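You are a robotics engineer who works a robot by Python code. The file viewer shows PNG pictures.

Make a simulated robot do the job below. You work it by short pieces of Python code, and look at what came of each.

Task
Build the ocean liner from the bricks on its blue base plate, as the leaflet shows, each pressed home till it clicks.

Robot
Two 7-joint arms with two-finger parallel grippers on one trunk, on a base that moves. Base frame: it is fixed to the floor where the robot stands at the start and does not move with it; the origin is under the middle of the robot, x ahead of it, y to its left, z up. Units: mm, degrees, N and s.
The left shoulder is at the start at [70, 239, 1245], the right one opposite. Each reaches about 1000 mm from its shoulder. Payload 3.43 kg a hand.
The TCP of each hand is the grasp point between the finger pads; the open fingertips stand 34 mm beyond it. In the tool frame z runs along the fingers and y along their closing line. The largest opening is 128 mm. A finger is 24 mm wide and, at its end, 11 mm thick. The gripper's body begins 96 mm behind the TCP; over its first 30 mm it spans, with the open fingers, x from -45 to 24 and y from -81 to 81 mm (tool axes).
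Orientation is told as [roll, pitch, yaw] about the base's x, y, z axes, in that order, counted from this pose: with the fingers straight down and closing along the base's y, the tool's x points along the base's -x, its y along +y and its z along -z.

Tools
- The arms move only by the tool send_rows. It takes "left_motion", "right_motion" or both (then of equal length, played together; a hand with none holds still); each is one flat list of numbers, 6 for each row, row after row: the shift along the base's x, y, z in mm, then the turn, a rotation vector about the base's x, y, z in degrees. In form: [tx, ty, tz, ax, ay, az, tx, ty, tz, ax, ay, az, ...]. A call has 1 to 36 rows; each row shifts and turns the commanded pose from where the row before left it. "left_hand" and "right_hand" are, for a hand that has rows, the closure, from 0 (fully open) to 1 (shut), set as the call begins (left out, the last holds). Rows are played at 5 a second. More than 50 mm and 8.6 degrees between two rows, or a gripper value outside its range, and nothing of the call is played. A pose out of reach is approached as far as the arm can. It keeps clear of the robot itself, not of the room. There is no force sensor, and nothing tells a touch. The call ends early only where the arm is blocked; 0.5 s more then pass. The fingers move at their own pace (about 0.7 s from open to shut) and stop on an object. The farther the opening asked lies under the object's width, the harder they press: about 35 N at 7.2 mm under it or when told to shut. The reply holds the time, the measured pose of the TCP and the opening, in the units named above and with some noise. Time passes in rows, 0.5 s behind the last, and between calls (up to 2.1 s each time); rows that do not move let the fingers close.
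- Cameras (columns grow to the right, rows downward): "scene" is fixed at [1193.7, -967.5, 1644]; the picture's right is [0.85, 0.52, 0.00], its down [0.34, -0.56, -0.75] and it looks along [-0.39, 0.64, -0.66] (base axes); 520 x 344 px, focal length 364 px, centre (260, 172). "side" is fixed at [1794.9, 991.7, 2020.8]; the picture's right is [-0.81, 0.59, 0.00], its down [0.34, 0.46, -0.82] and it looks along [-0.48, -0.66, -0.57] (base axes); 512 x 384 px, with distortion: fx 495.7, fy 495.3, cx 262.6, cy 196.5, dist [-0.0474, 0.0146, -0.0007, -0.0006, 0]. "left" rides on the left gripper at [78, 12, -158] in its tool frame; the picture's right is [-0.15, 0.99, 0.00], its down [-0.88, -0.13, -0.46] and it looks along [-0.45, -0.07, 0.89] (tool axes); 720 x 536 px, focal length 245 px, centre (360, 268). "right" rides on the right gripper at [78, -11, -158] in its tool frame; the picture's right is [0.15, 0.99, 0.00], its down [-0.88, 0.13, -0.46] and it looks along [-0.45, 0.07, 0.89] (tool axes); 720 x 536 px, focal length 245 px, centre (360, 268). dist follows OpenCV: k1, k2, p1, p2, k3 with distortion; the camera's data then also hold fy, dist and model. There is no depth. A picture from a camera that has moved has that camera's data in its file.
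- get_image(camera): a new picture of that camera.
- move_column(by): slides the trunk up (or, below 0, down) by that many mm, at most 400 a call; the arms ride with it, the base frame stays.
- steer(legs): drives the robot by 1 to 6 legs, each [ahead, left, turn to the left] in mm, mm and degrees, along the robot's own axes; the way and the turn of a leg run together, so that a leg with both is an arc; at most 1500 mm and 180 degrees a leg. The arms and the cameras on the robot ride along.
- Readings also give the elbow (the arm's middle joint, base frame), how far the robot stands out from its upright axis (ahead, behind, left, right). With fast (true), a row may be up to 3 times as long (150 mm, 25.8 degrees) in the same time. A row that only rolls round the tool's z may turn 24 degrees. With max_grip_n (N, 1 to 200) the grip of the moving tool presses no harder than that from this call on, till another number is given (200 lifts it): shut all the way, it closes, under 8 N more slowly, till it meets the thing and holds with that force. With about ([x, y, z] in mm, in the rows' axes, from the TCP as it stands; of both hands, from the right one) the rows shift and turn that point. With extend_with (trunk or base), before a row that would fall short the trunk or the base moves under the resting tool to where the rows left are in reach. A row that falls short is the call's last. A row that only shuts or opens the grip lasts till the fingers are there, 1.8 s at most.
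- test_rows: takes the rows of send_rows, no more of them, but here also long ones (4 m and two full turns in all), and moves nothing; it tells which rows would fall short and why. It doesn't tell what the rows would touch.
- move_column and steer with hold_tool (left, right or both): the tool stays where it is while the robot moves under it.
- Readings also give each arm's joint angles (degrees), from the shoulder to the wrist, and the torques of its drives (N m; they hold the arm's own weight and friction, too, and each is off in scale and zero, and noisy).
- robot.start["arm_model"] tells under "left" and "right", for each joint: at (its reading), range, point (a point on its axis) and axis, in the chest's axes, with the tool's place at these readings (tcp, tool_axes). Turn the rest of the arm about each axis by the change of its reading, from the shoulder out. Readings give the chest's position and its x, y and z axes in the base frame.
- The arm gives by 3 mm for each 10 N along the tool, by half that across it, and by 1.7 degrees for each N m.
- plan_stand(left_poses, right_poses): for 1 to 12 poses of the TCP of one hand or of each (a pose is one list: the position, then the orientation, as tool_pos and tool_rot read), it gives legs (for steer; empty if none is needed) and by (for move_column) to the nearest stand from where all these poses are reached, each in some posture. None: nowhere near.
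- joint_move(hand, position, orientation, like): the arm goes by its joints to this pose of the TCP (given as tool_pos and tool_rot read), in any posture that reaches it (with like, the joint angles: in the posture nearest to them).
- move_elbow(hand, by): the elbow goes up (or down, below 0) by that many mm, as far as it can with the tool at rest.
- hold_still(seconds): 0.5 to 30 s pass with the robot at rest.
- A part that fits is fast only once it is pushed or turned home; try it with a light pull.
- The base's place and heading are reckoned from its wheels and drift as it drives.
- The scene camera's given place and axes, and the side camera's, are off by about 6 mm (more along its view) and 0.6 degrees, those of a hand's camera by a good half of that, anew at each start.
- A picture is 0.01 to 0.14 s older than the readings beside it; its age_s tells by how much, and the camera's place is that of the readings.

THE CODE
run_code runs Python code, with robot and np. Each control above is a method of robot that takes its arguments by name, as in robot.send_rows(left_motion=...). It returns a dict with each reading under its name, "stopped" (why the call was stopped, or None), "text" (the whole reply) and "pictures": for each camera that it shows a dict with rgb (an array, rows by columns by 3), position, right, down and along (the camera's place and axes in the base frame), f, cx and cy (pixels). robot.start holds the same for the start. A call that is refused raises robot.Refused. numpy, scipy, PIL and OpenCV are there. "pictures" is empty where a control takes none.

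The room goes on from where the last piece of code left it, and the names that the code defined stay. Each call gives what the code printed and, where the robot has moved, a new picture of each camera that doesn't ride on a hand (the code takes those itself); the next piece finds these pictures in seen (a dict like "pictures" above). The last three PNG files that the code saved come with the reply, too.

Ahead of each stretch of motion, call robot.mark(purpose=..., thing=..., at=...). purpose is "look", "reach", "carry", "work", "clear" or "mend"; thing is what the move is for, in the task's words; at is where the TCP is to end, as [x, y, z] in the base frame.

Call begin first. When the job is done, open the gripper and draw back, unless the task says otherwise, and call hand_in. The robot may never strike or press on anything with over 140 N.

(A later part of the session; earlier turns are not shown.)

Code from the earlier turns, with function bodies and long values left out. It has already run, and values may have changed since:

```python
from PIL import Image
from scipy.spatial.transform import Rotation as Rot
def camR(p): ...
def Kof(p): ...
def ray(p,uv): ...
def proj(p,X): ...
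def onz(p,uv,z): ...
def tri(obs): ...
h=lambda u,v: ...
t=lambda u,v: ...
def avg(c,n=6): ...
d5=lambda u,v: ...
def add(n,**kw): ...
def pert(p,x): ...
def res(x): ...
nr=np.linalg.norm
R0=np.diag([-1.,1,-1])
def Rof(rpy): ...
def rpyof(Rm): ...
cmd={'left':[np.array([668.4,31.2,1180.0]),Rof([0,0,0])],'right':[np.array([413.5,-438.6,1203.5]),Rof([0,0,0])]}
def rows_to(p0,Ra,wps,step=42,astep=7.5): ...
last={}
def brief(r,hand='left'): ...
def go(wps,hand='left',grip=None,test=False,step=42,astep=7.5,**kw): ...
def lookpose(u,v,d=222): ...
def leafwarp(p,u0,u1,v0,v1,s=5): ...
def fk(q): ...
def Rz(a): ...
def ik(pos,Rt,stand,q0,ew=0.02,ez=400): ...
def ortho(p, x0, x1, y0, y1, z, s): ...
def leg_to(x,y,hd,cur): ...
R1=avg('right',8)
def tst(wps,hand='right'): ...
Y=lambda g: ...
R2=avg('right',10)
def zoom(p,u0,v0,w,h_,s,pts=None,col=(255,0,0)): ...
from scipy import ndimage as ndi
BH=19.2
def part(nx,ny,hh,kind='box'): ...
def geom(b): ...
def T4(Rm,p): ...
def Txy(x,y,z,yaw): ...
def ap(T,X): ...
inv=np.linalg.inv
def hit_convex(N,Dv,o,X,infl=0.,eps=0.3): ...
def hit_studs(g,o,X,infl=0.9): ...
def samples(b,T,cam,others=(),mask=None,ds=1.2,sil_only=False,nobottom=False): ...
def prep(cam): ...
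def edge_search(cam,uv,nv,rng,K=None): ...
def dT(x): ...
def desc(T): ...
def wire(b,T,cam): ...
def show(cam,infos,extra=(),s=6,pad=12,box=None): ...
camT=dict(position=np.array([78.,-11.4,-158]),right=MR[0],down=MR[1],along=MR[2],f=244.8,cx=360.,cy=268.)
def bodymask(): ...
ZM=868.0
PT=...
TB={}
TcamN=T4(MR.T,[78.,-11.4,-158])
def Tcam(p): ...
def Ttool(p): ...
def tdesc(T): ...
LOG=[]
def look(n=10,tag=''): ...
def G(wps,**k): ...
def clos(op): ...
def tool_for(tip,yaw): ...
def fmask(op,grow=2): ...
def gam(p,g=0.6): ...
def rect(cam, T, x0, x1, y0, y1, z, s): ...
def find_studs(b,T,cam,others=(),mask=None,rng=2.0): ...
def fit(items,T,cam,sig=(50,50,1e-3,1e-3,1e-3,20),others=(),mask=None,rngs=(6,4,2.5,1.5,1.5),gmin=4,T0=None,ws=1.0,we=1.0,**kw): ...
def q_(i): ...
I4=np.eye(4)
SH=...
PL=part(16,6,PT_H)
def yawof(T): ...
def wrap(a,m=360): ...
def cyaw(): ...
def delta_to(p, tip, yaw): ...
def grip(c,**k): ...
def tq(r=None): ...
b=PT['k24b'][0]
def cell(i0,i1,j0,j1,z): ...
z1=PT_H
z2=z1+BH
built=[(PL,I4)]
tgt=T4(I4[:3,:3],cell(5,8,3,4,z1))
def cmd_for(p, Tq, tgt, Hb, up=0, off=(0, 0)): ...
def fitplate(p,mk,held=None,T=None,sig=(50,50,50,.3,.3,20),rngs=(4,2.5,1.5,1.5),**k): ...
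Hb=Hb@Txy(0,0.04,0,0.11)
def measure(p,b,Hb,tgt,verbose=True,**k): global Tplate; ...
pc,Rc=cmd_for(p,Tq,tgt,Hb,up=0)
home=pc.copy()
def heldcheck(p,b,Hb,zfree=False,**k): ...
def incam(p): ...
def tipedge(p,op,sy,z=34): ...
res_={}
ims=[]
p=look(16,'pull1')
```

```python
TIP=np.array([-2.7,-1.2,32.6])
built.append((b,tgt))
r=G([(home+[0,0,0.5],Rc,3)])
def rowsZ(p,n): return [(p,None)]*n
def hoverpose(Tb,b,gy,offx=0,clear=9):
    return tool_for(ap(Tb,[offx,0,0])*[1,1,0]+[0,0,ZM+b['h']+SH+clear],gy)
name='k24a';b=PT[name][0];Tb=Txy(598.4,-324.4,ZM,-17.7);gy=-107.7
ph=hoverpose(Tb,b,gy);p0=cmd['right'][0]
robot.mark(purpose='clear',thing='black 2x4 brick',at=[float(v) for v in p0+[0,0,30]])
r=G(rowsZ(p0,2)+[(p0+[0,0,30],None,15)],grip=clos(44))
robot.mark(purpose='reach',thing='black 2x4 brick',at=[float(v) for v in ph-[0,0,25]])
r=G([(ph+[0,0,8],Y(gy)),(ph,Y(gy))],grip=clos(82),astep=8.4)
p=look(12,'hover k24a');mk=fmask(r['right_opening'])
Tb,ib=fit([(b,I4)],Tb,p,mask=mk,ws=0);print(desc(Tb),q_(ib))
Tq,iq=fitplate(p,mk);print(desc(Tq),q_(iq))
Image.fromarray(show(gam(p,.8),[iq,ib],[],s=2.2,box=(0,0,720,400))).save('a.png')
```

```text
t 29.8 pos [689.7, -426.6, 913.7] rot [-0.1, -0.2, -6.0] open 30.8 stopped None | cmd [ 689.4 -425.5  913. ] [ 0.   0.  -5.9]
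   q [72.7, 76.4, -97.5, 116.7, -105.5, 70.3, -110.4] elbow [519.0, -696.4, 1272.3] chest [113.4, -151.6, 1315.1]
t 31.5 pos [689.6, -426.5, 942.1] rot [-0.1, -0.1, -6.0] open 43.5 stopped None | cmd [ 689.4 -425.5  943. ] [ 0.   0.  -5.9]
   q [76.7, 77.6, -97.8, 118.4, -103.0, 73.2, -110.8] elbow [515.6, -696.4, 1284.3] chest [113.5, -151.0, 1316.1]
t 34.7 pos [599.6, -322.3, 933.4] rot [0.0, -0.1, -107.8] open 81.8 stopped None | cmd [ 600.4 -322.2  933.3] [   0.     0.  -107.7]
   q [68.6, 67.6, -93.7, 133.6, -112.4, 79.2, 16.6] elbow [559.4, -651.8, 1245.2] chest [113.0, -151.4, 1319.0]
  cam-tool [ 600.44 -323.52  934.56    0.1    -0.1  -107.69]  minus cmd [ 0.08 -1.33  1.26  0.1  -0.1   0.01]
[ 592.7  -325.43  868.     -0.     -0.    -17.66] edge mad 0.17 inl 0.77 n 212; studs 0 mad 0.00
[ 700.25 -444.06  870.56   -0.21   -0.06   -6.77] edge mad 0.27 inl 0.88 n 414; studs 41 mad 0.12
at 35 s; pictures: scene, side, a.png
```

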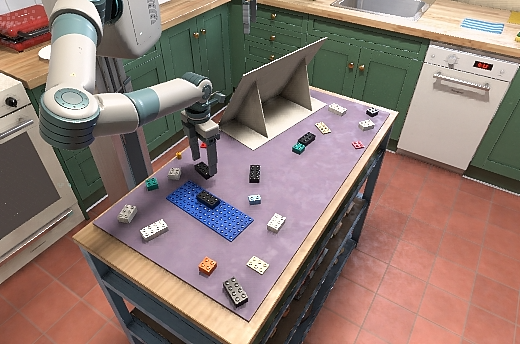

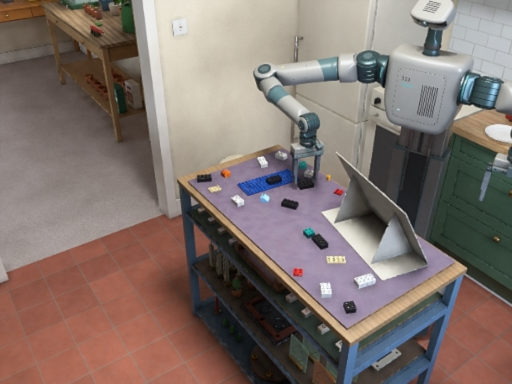

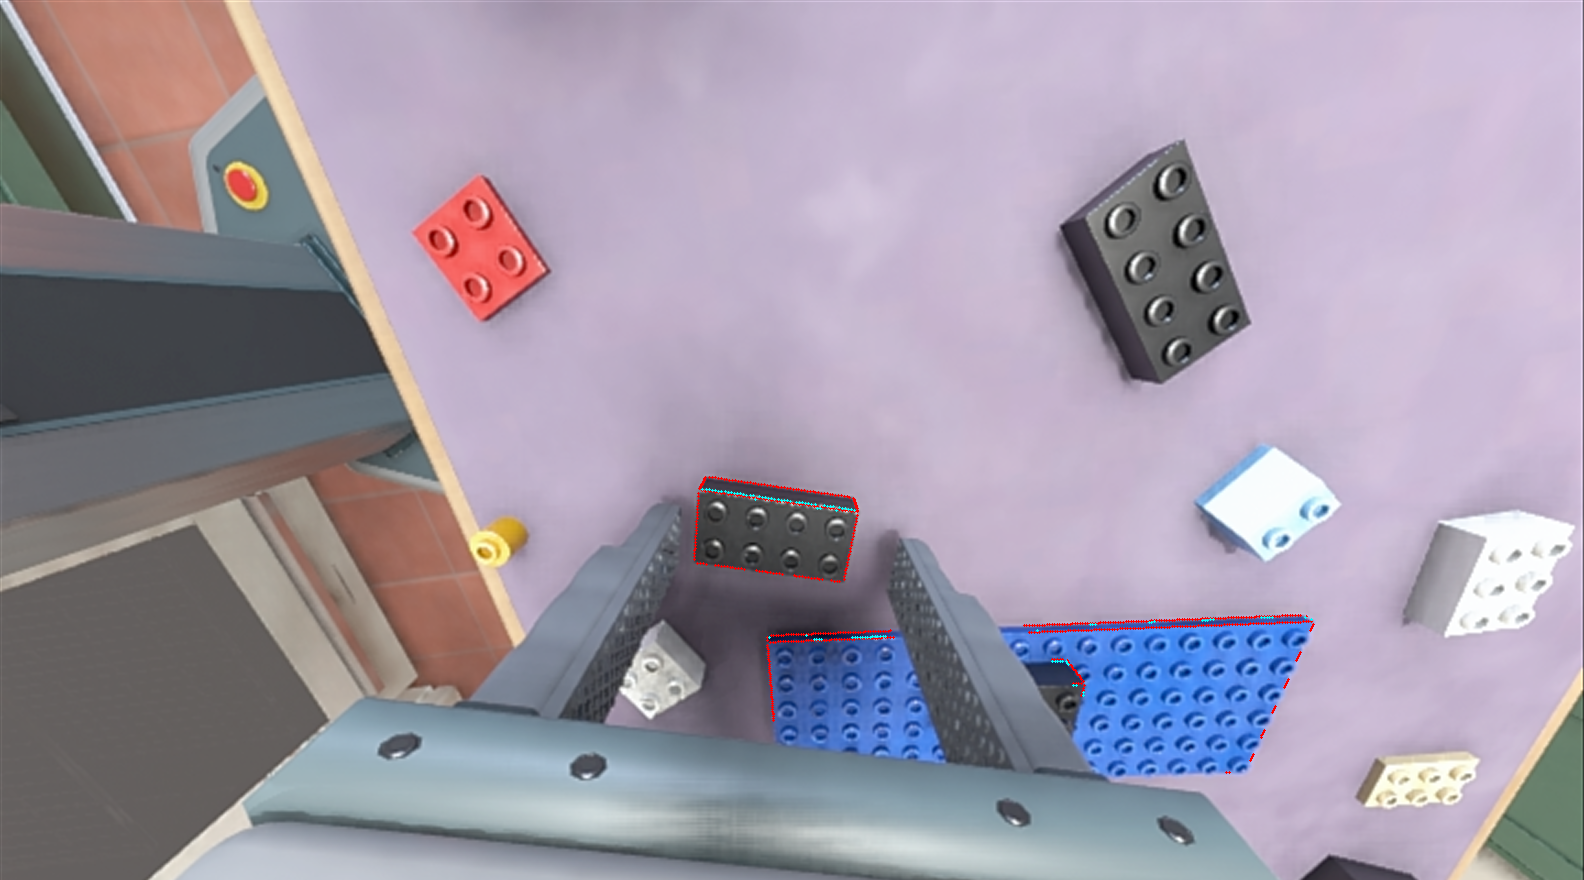

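```python
def setfix(rv,tip):
    global Cfix,camT
    Rf=Rot.from_rotvec(rv,degrees=True).as_matrix();Cfix=T4(Rf,np.array([0,0,34.])-Rf@np.array(tip))
    M=Cfix@TcamN;camT=dict(position=M[:3,3],right=M[:3,0],down=M[:3,1],along=M[:3,2],f=244.8,cx=360.,cy=268.)
def fixcam(p):
    if 'T' not in p: p['T']=Ttool(p)
    M=p['T']@Cfix@TcamN;p.update(position=M[:3,3],right=M[:3,0],down=M[:3,1],along=M[:3,2]);return p
setfix([-0.1,0.27,-0.47],[-2.9,-1.2,32.6]);TIP=np.array([0,0,34.]);ZM=866.6
for pp in LOG+[R1,R2]: fixcam(pp)
def look(n=12,tag=''):
    p=avg('right',n);fixcam(p);p['cmd']=T4(cmd['right'][1],cmd['right'][0]);p['r']=last['r'];p['tag']=tag;p['mk']=fmask(last['r']['right_opening']);LOG.append(p)
    print('  cam-tool',tdesc(p['T']),' minus cmd',np.r_[p['T'][:3,3]-p['cmd'][:3,3],Rot.from_matrix(p['T'][:3,:3]@p['cmd'][:3,:3].T).as_rotvec(degrees=True)].round(2));return p
for n in TB:
    d=desc(TB[n]);TB[n]=Txy(d[0]-3,d[1]+1.5,ZM,d[5]+.5)
Tplate=Txy(703.3,-443.5,ZM+.5,-6)
for pp,op,bl in[(R2,128,[(PL,I4)]),(LOG[0],50.2,[(PL,I4)]),(LOG[-1],81.8,built)]:
    T_,i_=fit(bl,Tplate,pp,mask=fmask(op),sig=(50,50,50,5,5,20),rngs=(5,3,2,1.5));print(desc(T_),q_(i_))
    for n in('k24a','k24c','red_a','w22','yel'):
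        try:
            T1,i1=fit([(PT[n][0],I4)],TB[n],pp,mask=fmask(op),sig=(50,50,50,1e-3,1e-3,20),ws=.5);print('   ',n,desc(T1)[[0,1,2,5]],q_(i1))
        except Exception as ex: print('   ',n,'-')
p=LOG[-1]
```

```text
[ 703.97 -443.41  868.2     0.06   -0.05   -5.57] edge mad 0.22 inl 0.68 n 687; studs 55 mad 0.14
    k24a [ 595.53 -322.53  865.02  -17.05] edge mad 0.16 inl 0.87 n 145; studs 1 mad 1.25
    k24c [ 741.09 -250.17  864.15  -60.48] edge mad 0.19 inl 0.96 n 203; studs 3 mad 0.99
    red_a [ 511.57 -208.33  868.7    21.37] edge mad 0.10 inl 1.00 n 144; studs 4 mad 0.42
    w22 [ 527.41 -383.88  870.17   26.58] edge mad 0.18 inl 0.84 n 175; studs 4 mad 0.21
    yel [ 478.55 -309.49  866.86  -12.75] edge mad 0.24 inl 0.87 n 62; studs 1 mad 0.36
[ 705.25 -445.19  866.37    0.1    -0.12   -5.58] edge mad 0.25 inl 0.97 n 495; studs 63 mad 0.11
    k24a [ 596.46 -324.08  865.33  -17.09] edge mad 0.29 inl 0.85 n 237; studs 8 mad 0.23
    k24c [ 742.55 -252.07  863.56  -60.5 ] edge mad 0.18 inl 0.87 n 140; studs 4 mad 0.47
    red_a [ 512.9  -209.34  866.37   21.45] edge mad 0.12 inl 0.96 n 119; studs 3 mad 0.30
    w22 [ 528.21 -385.56  866.32   26.72] edge mad 0.22 inl 0.96 n 135; studs 3 mad 0.36
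numpy/_core/fromnumeric.py:3860: RuntimeWarning: Mean of empty slice.
  return _methods._mean(a, axis=axis, dtype=dtype,
numpy/_core/_methods.py:144: RuntimeWarning: invalid value encountered in scalar divide
  ret = ret.dtype.type(ret / rcount)
    yel [ 479.04 -308.27  866.6    -9.09] edge mad nan inl nan n 0; studs 0 mad 0.00
[ 703.32 -440.63  869.19   -0.07   -0.14   -6.35] edge mad 0.26 inl 0.87 n 415; studs 42 mad 0.11
    k24a [ 594.89 -322.62  867.34  -17.19] edge mad 0.27 inl 0.85 n 213; studs 8 mad 0.22
    k24c [ 739.88 -250.8   867.13  -60.29] edge mad 0.13 inl 0.89 n 232; studs 8 mad 0.40
    red_a [ 510.88 -208.08  865.81   21.37] edge mad 0.21 inl 0.99 n 140; studs 4 mad 0.32
    w22 [ 526.98 -383.75  868.73   26.56] edge mad 0.07 inl 0.96 n 91; studs 1 mad 0.22
    yel [ 473.8  -311.75  859.81   -6.64] edge mad 0.16 inl 0.76 n 55; studs 1 mad 0.28
at 35 s; pictures: none, as the robot has not moved
```

```python
mk=fmask(81.8);p['mk']=mk
Tq,iq=fit([(PL,I4)],Tplate,p,mask=mk,others=[(built[1][0],Tplate@built[1][1])],sig=(50,50,50,.3,.3,20),rngs=(5,3,2,1.5));print(desc(Tq),q_(iq));Tplate=Tq
bb,Tl=built[1]
T1,i1=fit([(bb,I4)],Tq@Tl,p,mask=mk,sig=(.1,.1,5,1e-3,1e-3,.1),rngs=(2.5,1.5));print(desc(inv(Tq@Tl)@T1),q_(i1),i1['sd'])
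i0=dict(i1);i0['uv']=proj(p,ap(Tq@Tl,i1['X']));i0['e']=i0['e']*0
Image.fromarray(np.concatenate([show(gam(p,.5),[i0],[wire(bb,Tq@Tl,p),wire(PL,Tq,p)],s=12,box=(455,280,520,345)),zoom(gam(p,.5),455,280,65,65,12)],1)).save('a.png')
```

```text
[ 703.32 -440.59  869.23   -0.07   -0.12   -6.37] edge mad 0.25 inl 0.89 n 389; studs 42 mad 0.11
[-0.03 -0.03  1.13  0.   -0.   -0.01] edge mad 0.35 inl 0.81 n 27; studs 0 mad 0.00 [0.1  0.1  0.57 0.   0.   0.1 ]
at 35 s; pictures: a.png
```

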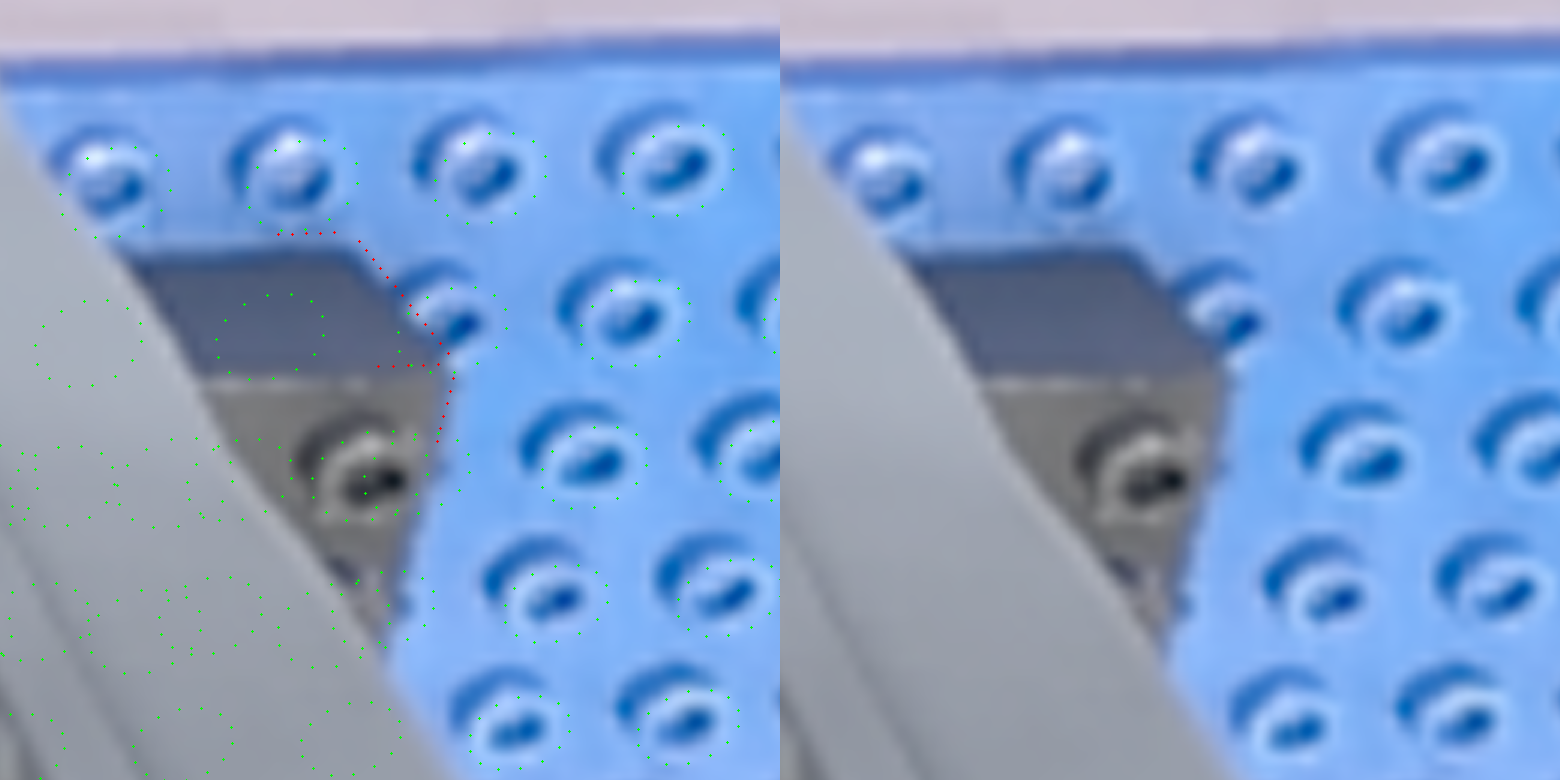

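```python
def pick(p,b,Tb,gy0,hg=8.5,offx=0,thing='',gripkw={}):
    # Tb fitted in picture p; gy0: wanted tool yaw, snapped to the part's heading
    yb=desc(Tb)[5];gy=gy0+wrap(yb-gy0,90)
    tip=ap(Tb,[offx,0,0]);tip[2]=ZM+hg
    pc,Rc,d,dy=delta_to(p,tip,gy);pc[2]=ZM+hg+34-DZ;print('  correction',d.round(1),round(dy,1))
    robot.mark(purpose='reach',thing=thing,at=[float(v) for v in pc])
    p0=cmd['right'][0];mid=pc.copy();mid[2]=p0[2]-6
    G([(mid,Rc),(pc,Rc,14)]);r=grip(1.0,**gripkw)
    return look(16,'grip')
DZ=0.0
Tb,ib=fit([(b,I4)],TB['k24a'],p,mask=mk,ws=.5);print(desc(Tb),q_(ib))
p=pick(p,b,Tb,-107.7,hg=9,thing='black 2x4 brick')
def inhand(p,b,Tb,hg,ws=.5):
    # part on the mat, between the pads: height from the commanded grip height
    Tt=p['T'];M=inv(Tt)@Tb;yr=desc(T4(R0,[0,0,0])@M)[5];yr0=round(yr/90)*90
    H0=T4(R0@Rz(yr0),[M[0,3],M[1,3],34+hg])
    Th,ih=fit([(b,I4)],Tt@H0,p,mask=p['mk'],ws=ws,rngs=(3,2,1.5,1.5),sig=(5,5,1e-3,1e-3,1e-3,2))
    Hb=inv(Tt)@Th;print('  in hand',desc(T4(R0,[0,0,0])@Hb),q_(ih));return Hb,ih
Hb,ih=inhand(p,b,Tb,9)
Th,i_=fit([(b,I4)],p['T']@Hb,p,mask=p['mk'],ws=.5,rngs=(2,1.5),sig=(5,5,5,1e-3,1e-3,2));print('  z free',desc(T4(R0,[0,0,0])@inv(p['T'])@Th))
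Tq,iq=fitplate(p,p['mk'],(b,p['T']@Hb));print(desc(Tq),q_(iq),'part in plate frame',desc(inv(Tq)@p['T']@Hb))
Image.fromarray(show(gam(p),[ih],[wire(b,p['T']@Hb,p)],s=7,box=(270,200,450,310))).save('a.png')
```

```text
[ 594.82 -322.92  866.6    -0.     -0.    -17.17] edge mad 0.19 inl 0.79 n 213; studs 8 mad 0.26
  correction [ -5.7   0.7 -25. ] 0.5
t 35.8 pos [592.1, -322.8, 909.3] rot [-0.2, -0.2, -107.2] open 81.8 stopped None | cmd [ 594.7 -321.5  909.6] [   0.     0.  -107.2]
   q [65.8, 66.7, -94.8, 132.7, -115.8, 77.4, 16.8] elbow [560.8, -650.5, 1235.1] chest [113.0, -151.3, 1319.0]
t 37.1 pos [592.5, -322.4, 909.4] rot [-0.1, -0.2, -107.3] open 62.3 stopped None | cmd [ 594.7 -321.5  909.6] [   0.     0.  -107.2]
   q [65.8, 66.7, -94.7, 132.6, -115.8, 77.5, 16.9] elbow [563.0, -647.8, 1233.6] chest [113.0, -151.3, 1319.0]
  cam-tool [ 594.82 -323.32  910.1    -0.1    -0.16 -107.21]  minus cmd [ 0.11 -1.81  0.5  -0.12  0.14 -0.03]
  in hand [ -0.39   0.02 -43.    -0.     0.    90.03] edge mad 0.36 inl 0.86 n 138; studs 4 mad 0.20
  z free [  0.24   0.1  -44.85  -0.     0.    90.15]
[ 703.2  -441.31  868.03    0.07   -0.05   -6.35] edge mad 0.24 inl 0.87 n 431; studs 33 mad 0.14 part in plate frame [-120.77  105.55   -0.94   -0.24    0.14  -10.83]
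at 37 s; pictures: scene, side, a.png
```

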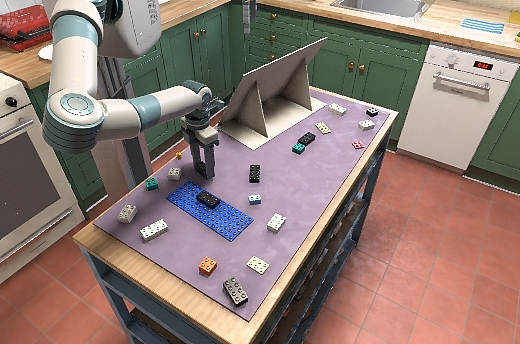

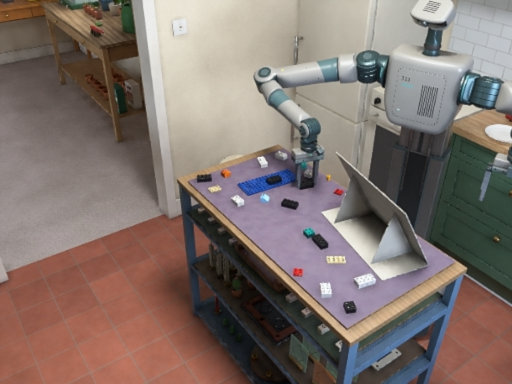

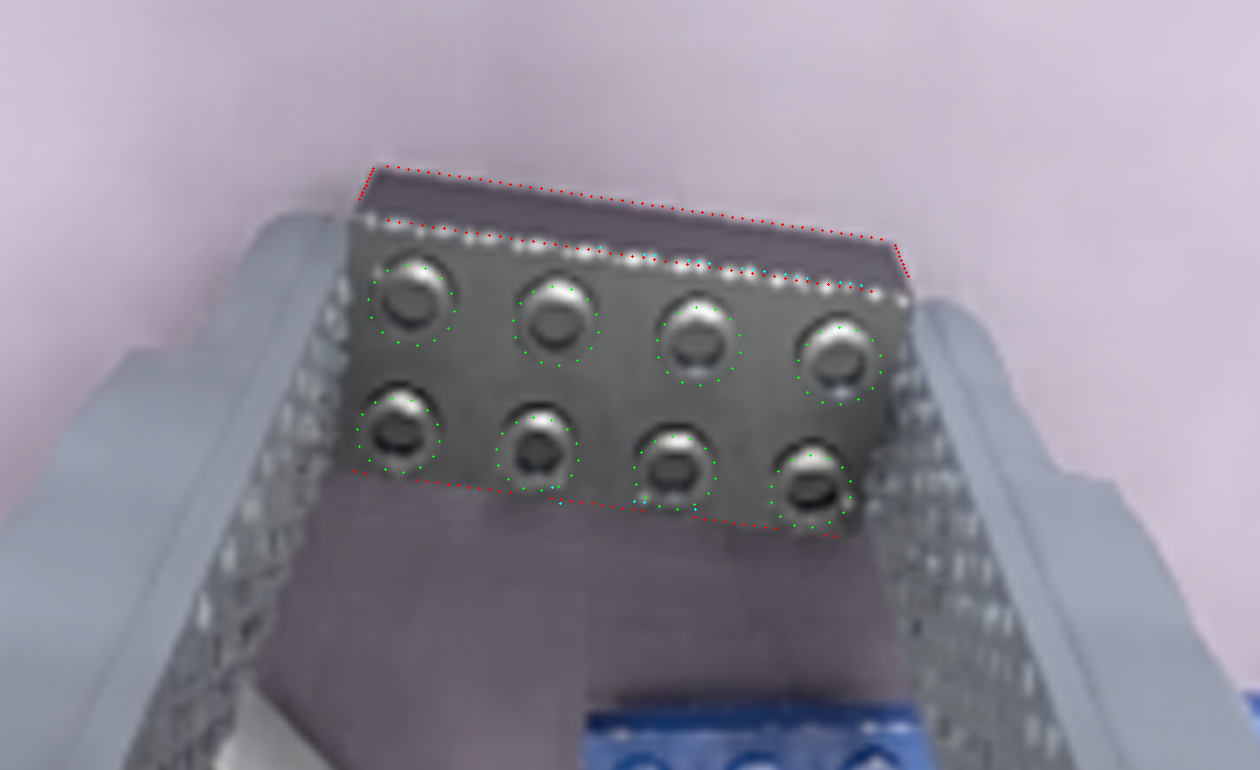

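```python
EXP=1.0
def edge_search(cam,uv,nv,rng,K=None):
    F=prep(cam);s=np.arange(-rng-1.5,rng+1.51,0.25)
    Q=uv[:,None]+s[None,:,None]*nv[:,None]
    pr=np.stack([ndi.map_coordinates(f,[Q[...,1],Q[...,0]],order=3,prefilter=False,mode='nearest') for f in F],-1)
    if EXP!=1:
        pr=np.clip(pr,0,None);m=pr.mean((1,2),keepdims=True)+5;pr=m/EXP*(pr/m)**EXP
    if K is not None:
        for k in np.unique(K):
            m=K==k
            if m.sum()>2: pr[m]=ndi.gaussian_filter1d(pr[m],1.2,axis=0,mode='nearest')
    gv=ndi.gaussian_filter1d(pr,2.0,axis=1,order=1,mode='nearest')*4
    lum=gv.mean(-1,keepdims=True); Gm=np.sqrt(lum[...,0]**2+1.5*((gv-lum)**2).sum(-1))
    sc=Gm*np.exp(-.5*(s/(rng*.8))**2)[None]
    pk=np.zeros_like(Gm,bool);pk[:,1:-1]=(Gm[:,1:-1]>=Gm[:,:-2])&(Gm[:,1:-1]>Gm[:,2:]);pk&=(abs(s)<=rng)[None]
    i=np.where(pk,sc,0).argmax(1);i=np.clip(i,1,len(s)-2);n=np.arange(len(uv))
    a,b_,c=Gm[n,i-1],Gm[n,i],Gm[n,i+1];off=s[i]+0.25*np.clip(0.5*(a-c)/np.minimum(a-2*b_+c,-1e-6),-1,1)
    return off,np.where(pk[n,i],b_,0)
PT['w23b']=(part(3,2,BH),-88);TB['w23b']=Txy(896,-391,ZM,-88)
cases=[(LOG[-2],'k24c'),(LOG[-2],'red_a'),(LOG[-2],'w23b'),(LOG[-2],'k24a'),(LOG[0],'k24a'),(LOG[0],'w22'),(LOG[0],'red_a'),(LOG[2],'k24a'),(LOG[2],'w24a'),(LOG[2],'k24c'),(R2,'w23a'),(R2,'teal_a')]
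for EXP in(1.0,1.6,2.2):
    out=[]
    for c,n in cases:
        T1,i1=fit([(PT[n][0],I4)],TB[n],c,mask=fmask(c['r']['right_opening'] if 'r' in c else 128),sig=(50,50,50,1e-3,1e-3,20),ws=0,sil_only=True)
        out.append('%s %.1f/%.2f'%(n,T1[2,3]-ZM,i1['mad']))
    print(EXP,'  '.join(out))
```

```text
1.0 k24c 0.3/0.07  red_a -11.2/0.06  w23b 3.7/0.04  k24a 0.2/0.09  k24a -2.0/0.06  w22 -0.7/0.05  red_a -5.8/0.05  k24a -3.1/0.12  w24a 0.1/0.06  k24c -0.9/0.11  w23a 0.7/0.04  teal_a -2.5/0.13
1.6 k24c 0.9/0.05  red_a -10.7/0.04  w23b 3.6/0.04  k24a 0.8/0.07  k24a -1.4/0.06  w22 -0.9/0.05  red_a -5.9/0.04  k24a -3.0/0.15  w24a -0.3/0.04  k24c -0.2/0.07  w23a -0.0/0.03  teal_a -0.1/0.09
2.2 k24c 1.3/0.04  red_a -10.3/0.03  w23b 3.5/0.04  k24a 1.4/0.05  k24a -0.8/0.06  w22 -1.1/0.05  red_a -5.8/0.04  k24a -3.0/0.19  w24a -0.6/0.04  k24c 0.4/0.05  w23a -0.8/0.03  teal_a 1.0/0.07
at 37 s; pictures: none, as the robot has not moved
```

```python
EXP=2.2
def inhand(p,b,Tb,hg,ws=.7,**k):
    Tt=p['T'];M=inv(Tt)@Tb;yr=desc(T4(R0,[0,0,0])@M)[5];yr0=round(yr/90)*90
    H0=T4(R0@Rz(yr0),[M[0,3],M[1,3],34+hg])
    Th,ih=fit([(b,I4)],Tt@H0,p,mask=p['mk'],ws=ws,rngs=(3,2,1.5,1.5),sig=(5,5,1e-3,1e-3,1e-3,1),**k)
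    Hb=inv(Tt)@Th;print('  in hand',desc(T4(R0,[0,0,0])@Hb),q_(ih));return Hb,ih
for kw in(dict(),dict(ws=0,sil_only=True),dict(we=.01),dict(sil_only=True)): Hb,ih=inhand(p,b,Tb,9,**kw)
Th,i_=fit([(b,I4)],p['T']@Hb,p,mask=p['mk'],ws=.7,rngs=(2,1.5),sig=(5,5,5,1e-3,1e-3,2),sil_only=True);print('  z free',desc(T4(R0,[0,0,0])@inv(p['T'])@Th))
Tq,iq=fitplate(p,p['mk'],(b,p['T']@Hb));print(desc(Tq),q_(iq),'part in plate frame',desc(inv(Tq)@p['T']@Hb))
tgt=T4(np.eye(3),cell(5,8,1,2,z1))
pc,Rc=cmd_for(p,Tq,tgt,Hb,up=BH+SH+5,off=(0,-2));p0=cmd['right'][0];print(pc,rpyof(Rc))
robot.mark(purpose='carry',thing='black 2x4 brick',at=[float(v) for v in pc-[0,0,BH+SH+5]])
zc=pc[2]+8
r=G([([p0[0],p0[1],p0[2]+16],None,16),([p0[0]+8,p0[1]-12,zc],None),([pc[0]-5,pc[1]+8,zc],Rc),(pc,Rc)])
p=look(16,'hover2');Tq,iq=measure(p,b,Hb,tgt);Th,ih=heldcheck(p,b,Hb,sil_only=True)
Image.fromarray(show(gam(p,.7),[iq,ih],[],s=4,box=(190,130,570,330))).save('a.png')
```

```text
in hand [ -0.47   0.   -43.    -0.     0.    90.12] edge mad 0.24 inl 0.96 n 136; studs 4 mad 0.15
  in hand [ -0.26  -0.04 -43.    -0.     0.    90.09] edge mad 0.05 inl 0.94 n 90; studs 0 mad 0.00
  in hand [ -0.52   0.03 -43.     0.     0.    89.95] edge mad 0.26 inl 0.93 n 138; studs 4 mad 0.10
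  in hand [ -0.3    0.02 -43.    -0.     0.    90.08] edge mad 0.05 inl 0.94 n 89; studs 4 mad 0.29
  z free [ -0.08   0.06 -43.65  -0.     0.    90.11]
[ 703.22 -441.31  868.      0.09   -0.09   -6.31] edge mad 0.16 inl 0.91 n 429; studs 33 mad 0.13 part in plate frame [-120.73  105.54   -0.86   -0.26    0.18  -10.82]
[ 685.2  -455.86  945.14] [  0.     0.   -96.36]
t 39.2 pos [684.1, -458.0, 945.2] rot [0.1, -0.2, -96.4] open 62.3 stopped None | cmd [ 685.2 -455.9  945.1] [  0.    0.  -96.4]
   q [68.6, 81.6, -89.3, 118.1, -103.0, 73.6, -24.9] elbow [486.0, -715.9, 1284.4] chest [112.8, -151.8, 1319.0]
  cam-tool [ 684.72 -457.86  945.99    0.07   -0.06  -96.26]  minus cmd [-0.48 -2.    0.85 -0.06 -0.07  0.1 ]
  plate [ 702.68 -440.96  868.36   -0.24   -0.12   -6.26] edge mad 0.24 inl 0.86 n 807; studs 71 mad 0.25
  PART-TARGET [ 0.13 -2.65 28.59  0.18  0.05  0.09]  tq [11.76, 7.46, 9.69, 0.73, 0.04, -0.07, -0.04]
  held shift [ 0.02 -0.05  0.    0.    0.   -0.07] edge mad 0.08 inl 1.00 n 100; studs 0 mad 0.00
at 39 s; pictures: scene, side, a.png
```

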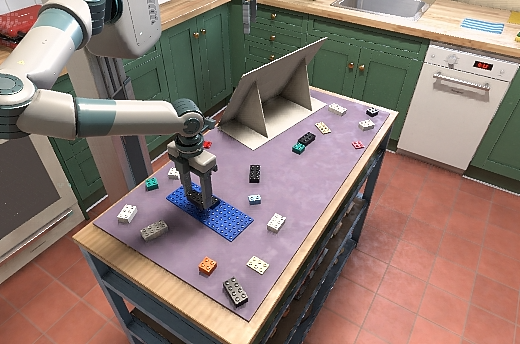

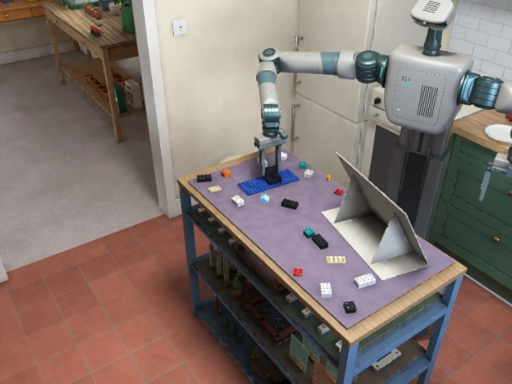

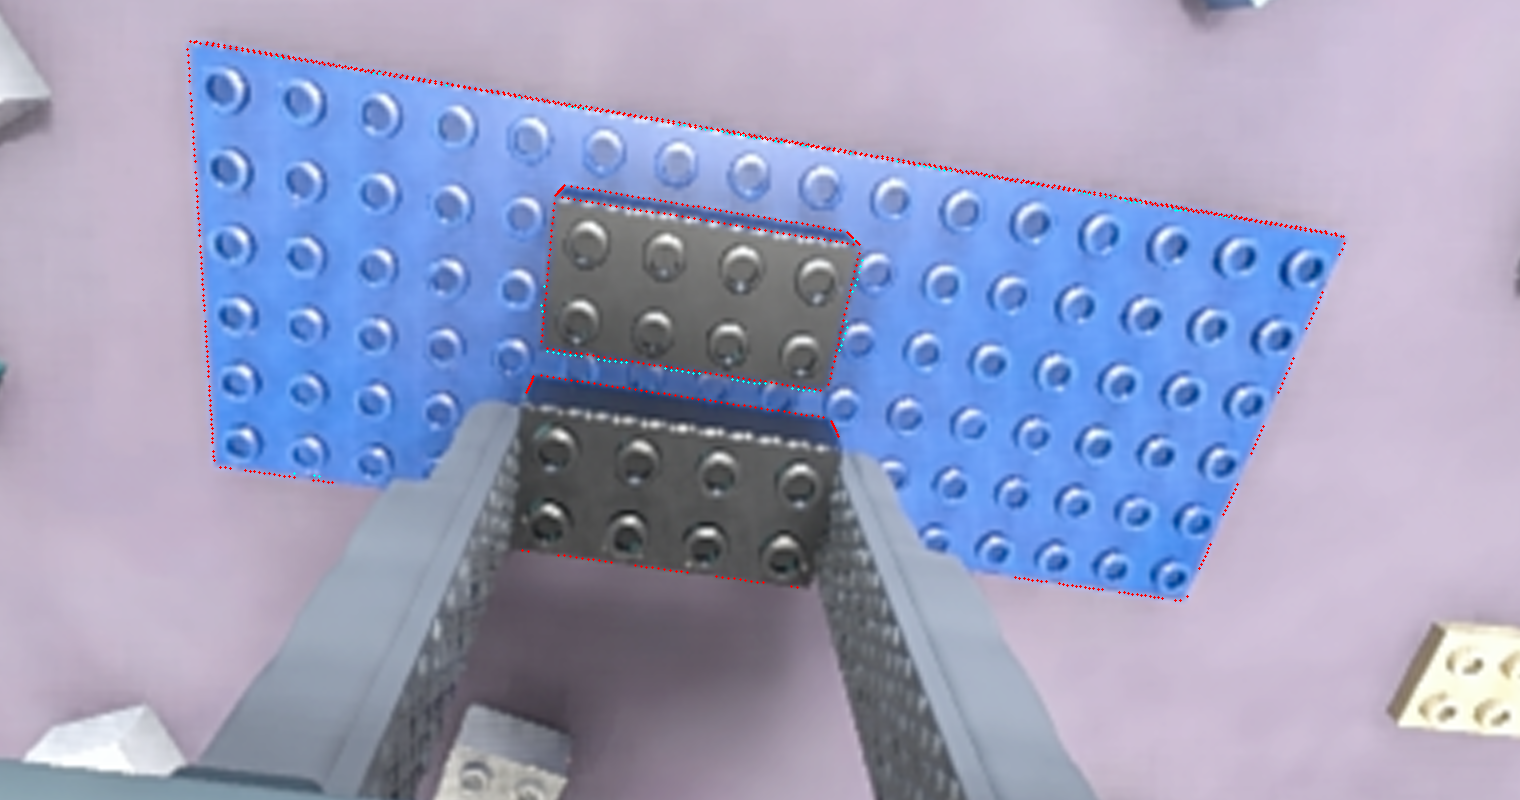

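```python
def checkbuilt(p,ks,held=None,sig=(5,5,5,1e-3,1e-3,2),**kw):
    ot=[] if held is None else [held]
    Tq,iq=fit([built[0]],p.get('Tq',Tplate),p,mask=p['mk'],others=ot+[(b_,p.get('Tq',Tplate)@T_) for b_,T_ in built[1:]],sig=(50,50,50,.3,.3,20),rngs=(3,2,1.5,1.5),sil_only=True)
    print(' plate',desc(Tq),q_(iq));infs=[iq]
    for k in ks:
        b_,T_=built[k];o2=ot+[(b2,Tq@T2) for m,(b2,T2) in enumerate(built) if m!=k and m>0 and T2[2,3]+b2['h']>T_[2,3]+.1]
        T1,i1=fit([(b_,I4)],Tq@T_,p,mask=p['mk'],others=o2,sig=sig,rngs=(2.5,1.5,1.5),sil_only=True,**kw)
        print('  part',k,desc(inv(Tq@T_)@T1)[[0,1,2,5]],q_(i1),'sd',i1['sd'][:3]);infs.append(i1)
    return Tq,infs
held=(b,p['T']@Hb)
Tq,infs=checkbuilt(p,[1],held)
_=checkbuilt(p,[1],held,ws=0)
_=checkbuilt(p,[1],held,we=0.01)
print(desc(inv(Tq@tgt)@p['T']@Hb))
_=checkbuilt(LOG[-2],[1],None,sig=(.2,5,5,1e-3,1e-3,.2))
Image.fromarray(rect(gam(p,.7),Tq,-70,40,-50,56,z2+SH,10)).save('a.png')
```

```text
plate [ 702.63 -440.94  868.29   -0.38   -0.19   -6.25] edge mad 0.26 inl 0.79 n 377; studs 61 mad 0.21
  part 1 [ 0.08  0.09  2.24 -0.05] edge mad 0.19 inl 0.95 n 170; studs 8 mad 0.43 sd [0.09 0.14 0.58]
 plate [ 702.63 -440.94  868.29   -0.38   -0.19   -6.25] edge mad 0.26 inl 0.79 n 377; studs 61 mad 0.21
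  part 1 [ 0.01 -0.07  2.02 -0.03] edge mad 0.10 inl 0.94 n 170; studs 0 mad 0.00 sd [0.13 0.15 0.64]
 plate [ 702.63 -440.94  868.29   -0.38   -0.19   -6.25] edge mad 0.26 inl 0.79 n 377; studs 61 mad 0.21
  part 1 [ 0.14  0.39  2.43 -0.13] edge mad 0.44 inl 0.61 n 169; studs 8 mad 0.23 sd [0.13 0.26 1.13]
[ 0.22 -2.74 28.63  0.33  0.11  0.08]
 plate [ 703.24 -441.36  867.93    0.07   -0.12   -6.28] edge mad 0.13 inl 1.00 n 207; studs 32 mad 0.11
  part 1 [ 0.02 -0.04  1.3   0.01] edge mad 0.13 inl 0.88 n 43; studs 1 mad 0.49 sd [0.2  0.35 0.4 ]
at 39 s; pictures: a.png
```

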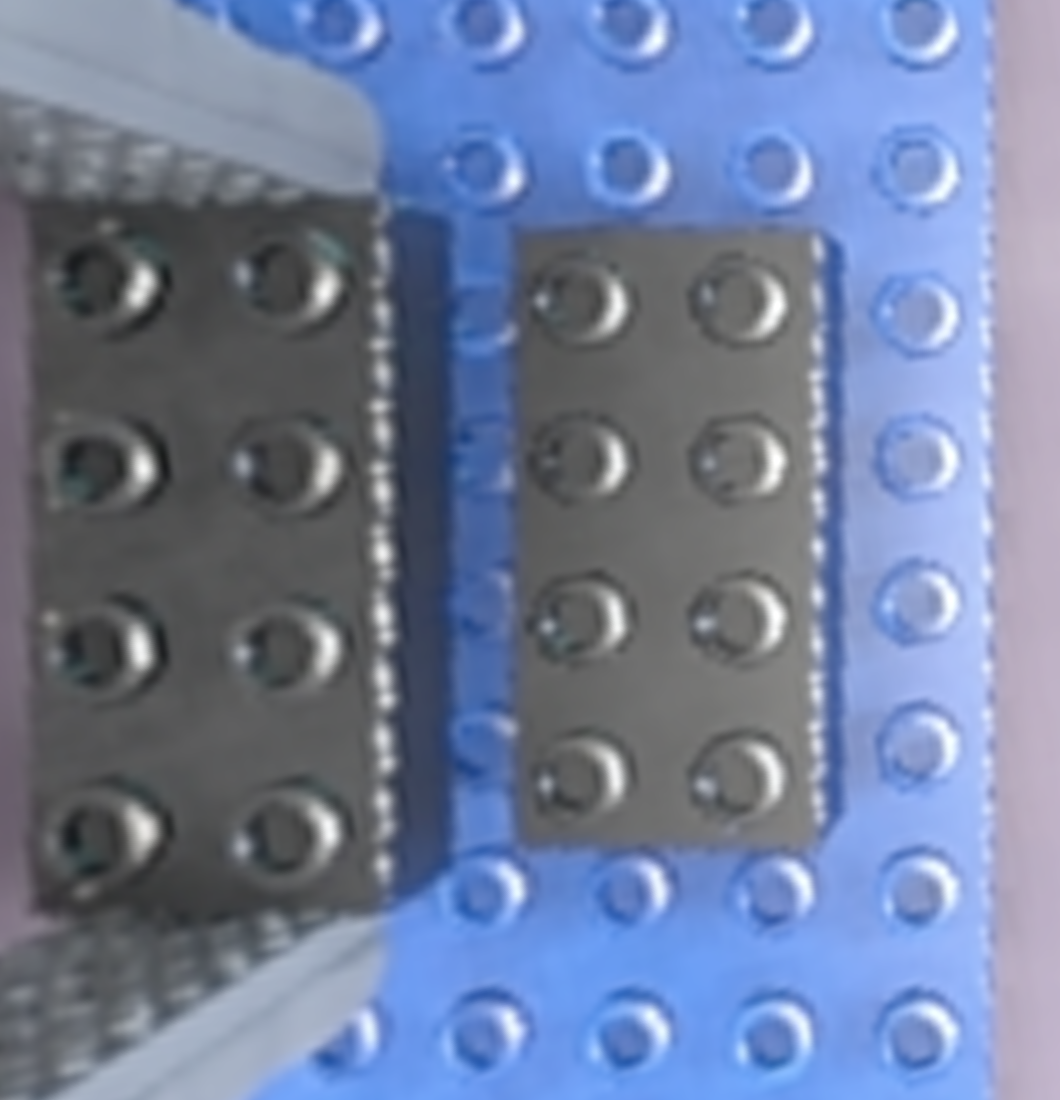

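```python
def edgeres(p,b_,T,ot):
    X,Dn,K=samples(b_,T,p,ot,p['mk']);uv=proj(p,ap(T,X));tv=proj(p,ap(T,X+Dn*.5))-uv;tv/=nr(tv,axis=1)[:,None];nv=np.c_[-tv[:,1],tv[:,0]]
    c=proj(p,ap(T,[0,0,b_['h']/2]))[0];nv*=np.sign(((uv-c)*nv).sum(1))[:,None]
    off,Gm=edge_search(p,uv,nv,1.5,K)
    for k in np.unique(K):
        m=K==k;print('   ',X[m].mean(0).round(1),m.sum(),'outward px %.2f'%np.median(off[m]),'G %.0f'%np.median(Gm[m]))
print(built[1][1][:3,3],built[1][0],z1,z2,ap(inv(Tq),p['position']))
edgeres(p,built[1][0],Tq@built[1][1],[held]);print('plate');edgeres(p,PL,Tq,[held,(built[1][0],Tq@built[1][1])]);print('held');edgeres(p,b,held[1],[])
X,U,Wt=find_studs(built[1][0],Tq@built[1][1],p,[held],p['mk']);print((U-proj(p,ap(Tq@built[1][1],X))).round(2).T)
iq=infs[0];print(np.c_[iq['SX'][:,:2],-iq['se']][::3].round(2).tolist())
```

```text
[-16.  16.   6.] {'nx': 4, 'ny': 2, 'h': 19.2, 'kind': 'box'} 6.0 25.2 [-26.59  59.73 235.06]
    [  0.  -15.8  19.2] 50 outward px 0.68 G 48
    [31.8  0.  19.2] 23 outward px 0.64 G 63
    [-31.8   0.   19.2] 23 outward px 0.33 G 45
    [-0.  15.8  0. ] 50 outward px -0.41 G 43
    [-31.8  15.8   9.6] 13 outward px -0.32 G 65
    [31.8 15.8  9.6] 13 outward px -0.34 G 63
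    [ 0.  15.8 19.2] 50 outward px -0.06 G 49
plate
    [ 22.4 -47.8   6. ] 51 outward px 0.15 G 42
    [127.8   1.7   6. ] 42 outward px 0.22 G 41
    [-127.8   -0.5    6. ] 70 outward px 0.12 G 44
    [-0.  47.8  0. ] 210 outward px -0.45 G 45
    [-127.8   47.8    3. ] 2 outward px -0.09 G 37
    [127.8  47.8   3. ] 2 outward px 0.11 G 36
    [ 0.  47.8  6. ] 210 outward px -0.06 G 45
held
    [ -0.3 -15.8  19.2] 33 outward px 0.10 G 18
    [-0.  15.8  0. ] 50 outward px -0.01 G 54
    [-31.8  15.8   6.9] 9 outward px 0.03 G 50
    [31.8 15.8  6.9] 9 outward px 0.15 G 89
    [-0.6 15.8 19.2] 45 outward px 0.48 G 72
[[-0.07 -0.36 -0.01  0.31  0.29  0.72  0.42  0.86]
 [ 0.09  0.04  0.15  0.21  0.08  0.3   0.2   0.24]]
[[-120.0, -40.0, 0.07, -0.28], [-120.0, 8.0, 0.06, -0.15], [-104.0, -40.0, 0.08, -0.23], [-104.0, 8.0, 0.02, -0.05], [-88.0, -24.0, 0.0, -0.16], [-88.0, 24.0, 0.01, 0.0], [-72.0, 8.0, 0.02, -0.16], [-56.0, -8.0, -0.08, -0.24], [-56.0, 40.0, -0.25, 0.01], [8.0, 40.0, 1.57, 0.06], [40.0, 8.0, 0.17, -0.21], [56.0, -24.0, 0.13, -0.3], [56.0, 24.0, 0.17, -0.14], [72.0, -8.0, 0.06, -0.15], [72.0, 40.0, 0.28, -0.21], [88.0, -8.0, -0.06, -0.15], [88.0, 40.0, 0.29, -0.21], [104.0, -8.0, -0.07, -0.24], [104.0, 40.0, 0.25, -0.16], [120.0, -8.0, -0.11, -0.11], [120.0, 40.0, 0.08, -0.1]]
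at 39 s; pictures: none, as the robot has not moved
```

```python
def measure(p,b,Hb,tgt,**k):
    global Tplate
    held=(b,p['T']@Hb)
    Tq,iq=fit(built if USEB else built[:1],Tplate,p,mask=p['mk'],others=[held]+([] if USEB else [(b_,Tplate@T_) for b_,T_ in built[1:]]),sig=(50,50,50,.2,.2,20),rngs=(4,2.5,1.5,1.5),sil_only=True,**k)
    p['Tq']=Tq;p['iq']=iq;e=desc(inv(Tq@tgt)@p['T']@Hb);p['err']=e;Tplate=Txy(*Tq[:3,3],desc(Tq)[5])
    print('  plate',desc(Tq),q_(iq));print('  PART-TARGET',e,' tq',tq(p['r']))
    return Tq,iq
USEB=False
Tq,iq=measure(p,b,Hb,tgt)
pa,Rc=cmd_for(p,Tq,tgt,Hb,up=14,off=(0,-1.2));pc,Rc=cmd_for(p,Tq,tgt,Hb,up=SH+1.5,off=(0,-.2))
r=G([(pa,Rc,8),(pc,Rc,4.5)])
p=look(16,'near2');Tq,iq=measure(p,b,Hb,tgt)
```

```text
plate [ 702.64 -440.92  868.3    -0.26   -0.18   -6.26] edge mad 0.27 inl 0.77 n 377; studs 61 mad 0.20
  PART-TARGET [ 0.21 -2.69 28.66  0.2   0.11  0.08]  tq [11.76, 7.46, 9.69, 0.73, 0.04, -0.07, -0.04]
t 40.4 pos [684.2, -453.8, 920.7] rot [0.0, -0.2, -96.4] open 62.3 stopped None | cmd [ 685.3 -453.5  922.5] [  0.    0.  -96.4]
   q [66.3, 80.1, -90.2, 116.8, -105.0, 71.1, -24.1] elbow [495.2, -708.2, 1278.2] chest [112.9, -151.9, 1319.0]
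  cam-tool [ 684.62 -454.74  923.38    0.02   -0.13  -96.35]  minus cmd [-0.7  -1.27  0.91 -0.13 -0.01  0.09]
  plate [ 702.52 -440.4   868.74   -0.24   -0.15   -6.17] edge mad 0.42 inl 0.52 n 391; studs 58 mad 0.20
  PART-TARGET [-0.19 -0.03  5.61  0.11  0.12 -0.1 ]  tq [12.44, 7.8, 9.82, 1.73, 0.05, -0.21, 0.01]
at 40 s; pictures: scene, side
```

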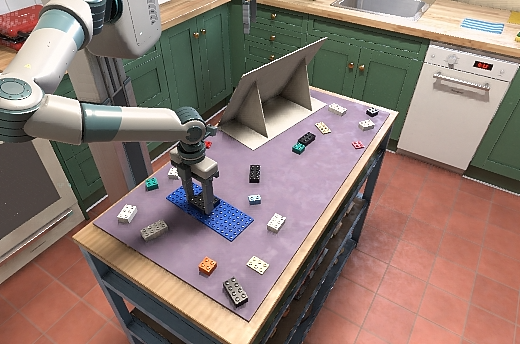

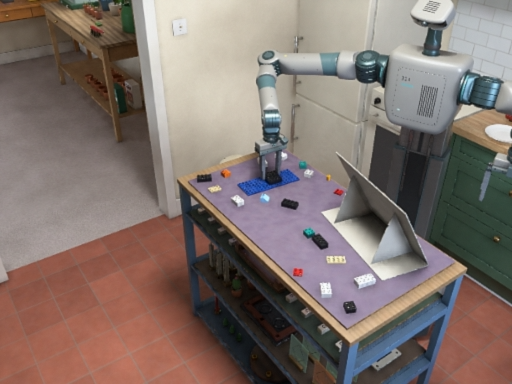

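```python
Tq,iq=measure(p,b,Hb,tgt,we=.4)
pc,Rc=cmd_for(p,Tq,tgt,Hb,up=0);home=pc.copy()
robot.mark(purpose='work',thing='black 2x4 brick',at=[float(v) for v in home])
for dz in(1,6,11):
    r=G([(home-[0,0,dz],Rc,2.6)])
    p=look(16,'press');Tq,iq=measure(p,b,Hb,tgt,we=.4);Th,ih=heldcheck(p,b,Hb,sil_only=True,others=[(built[1][0],Tq@built[1][1])])
Image.fromarray(zoom(gam(p,.6),290,180,140,110,9)).save('a.png')
```

```text
plate [ 702.56 -440.27  868.69   -0.07   -0.11   -6.18] edge mad 0.54 inl 0.49 n 392; studs 58 mad 0.12
  PART-TARGET [-0.21 -0.14  5.71 -0.06  0.09 -0.09]  tq [12.44, 7.8, 9.82, 1.73, 0.05, -0.21, 0.01]
t 41.3 pos [683.9, -454.4, 919.5] rot [0.0, -0.3, -96.4] open 62.3 stopped None | cmd [ 685.6 -453.4  915.8] [  0.    0.  -96.4]
   q [68.2, 79.8, -93.0, 116.3, -105.1, 70.2, -24.0] elbow [499.5, -707.2, 1280.8] chest [112.8, -150.3, 1320.7]
  cam-tool [ 685.18 -454.56  919.59   -0.03   -0.07  -96.36]  minus cmd [-0.38 -1.19  3.82 -0.06  0.04 -0.01]
  plate [ 702.89 -439.6   868.09    0.03   -0.03   -6.2 ] edge mad 0.52 inl 0.48 n 388; studs 59 mad 0.10
  PART-TARGET [ 0.01 -0.53  2.51 -0.1   0.06 -0.08]  tq [11.3, 6.07, 8.19, 0.35, 0.05, -0.46, 0.05]
  held shift [-0.   -0.28  0.    0.   -0.   -0.27] edge mad 0.09 inl 0.91 n 33; studs 0 mad 0.00
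t 42.1 pos [684.0, -454.3, 919.0] rot [0.1, -0.5, -96.5] open 62.3 stopped None | cmd [ 685.6 -453.4  910.8] [  0.    0.  -96.4]
   q [68.2, 79.6, -93.1, 116.0, -105.2, 70.2, -24.0] elbow [497.7, -709.4, 1278.4] chest [110.9, -150.6, 1321.7]
  cam-tool [ 684.95 -454.35  918.58    0.04   -0.28  -96.33]  minus cmd [-0.61 -0.98  7.82 -0.28 -0.01  0.03]
  plate [ 702.67 -439.55  867.42   -0.05   -0.08   -6.15] edge mad 0.54 inl 0.48 n 385; studs 59 mad 0.10
  PART-TARGET [ 0.02 -0.53  2.17 -0.22  0.04 -0.09]  tq [7.01, 4.19, 5.49, -0.45, -0.18, -0.97, 0.02]
  held shift [-0.   -0.26  0.    0.   -0.   -0.31] edge mad 0.08 inl 0.85 n 33; studs 0 mad 0.00
t 42.7 pos [684.0, -454.3, 915.5] rot [0.1, -0.5, -96.5] open 62.3 stopped None | cmd [ 685.6 -453.4  905.8] [  0.    0.  -96.4]
   q [67.9, 79.4, -93.2, 115.7, -105.3, 69.9, -24.0] elbow [496.1, -709.1, 1276.6] chest [110.6, -150.6, 1321.6]
  cam-tool [ 684.21 -454.3   916.21    0.02   -0.3   -96.4 ]  minus cmd [-1.35 -0.93 10.44 -0.3   0.01 -0.05]
  plate [ 701.93 -439.52  867.25   -0.03   -0.05   -6.22] edge mad 0.55 inl 0.49 n 384; studs 58 mad 0.13
  PART-TARGET [ 0.03 -0.54 -0.03 -0.27  0.03 -0.1 ]  tq [6.23, 4.2, 4.58, -0.37, -0.48, -1.59, 0.07]
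  held shift [-0.   -0.22  0.    0.   -0.   -0.12] edge mad 0.11 inl 0.82 n 33; studs 0 mad 0.00
at 43 s; pictures: scene, side, a.png
```

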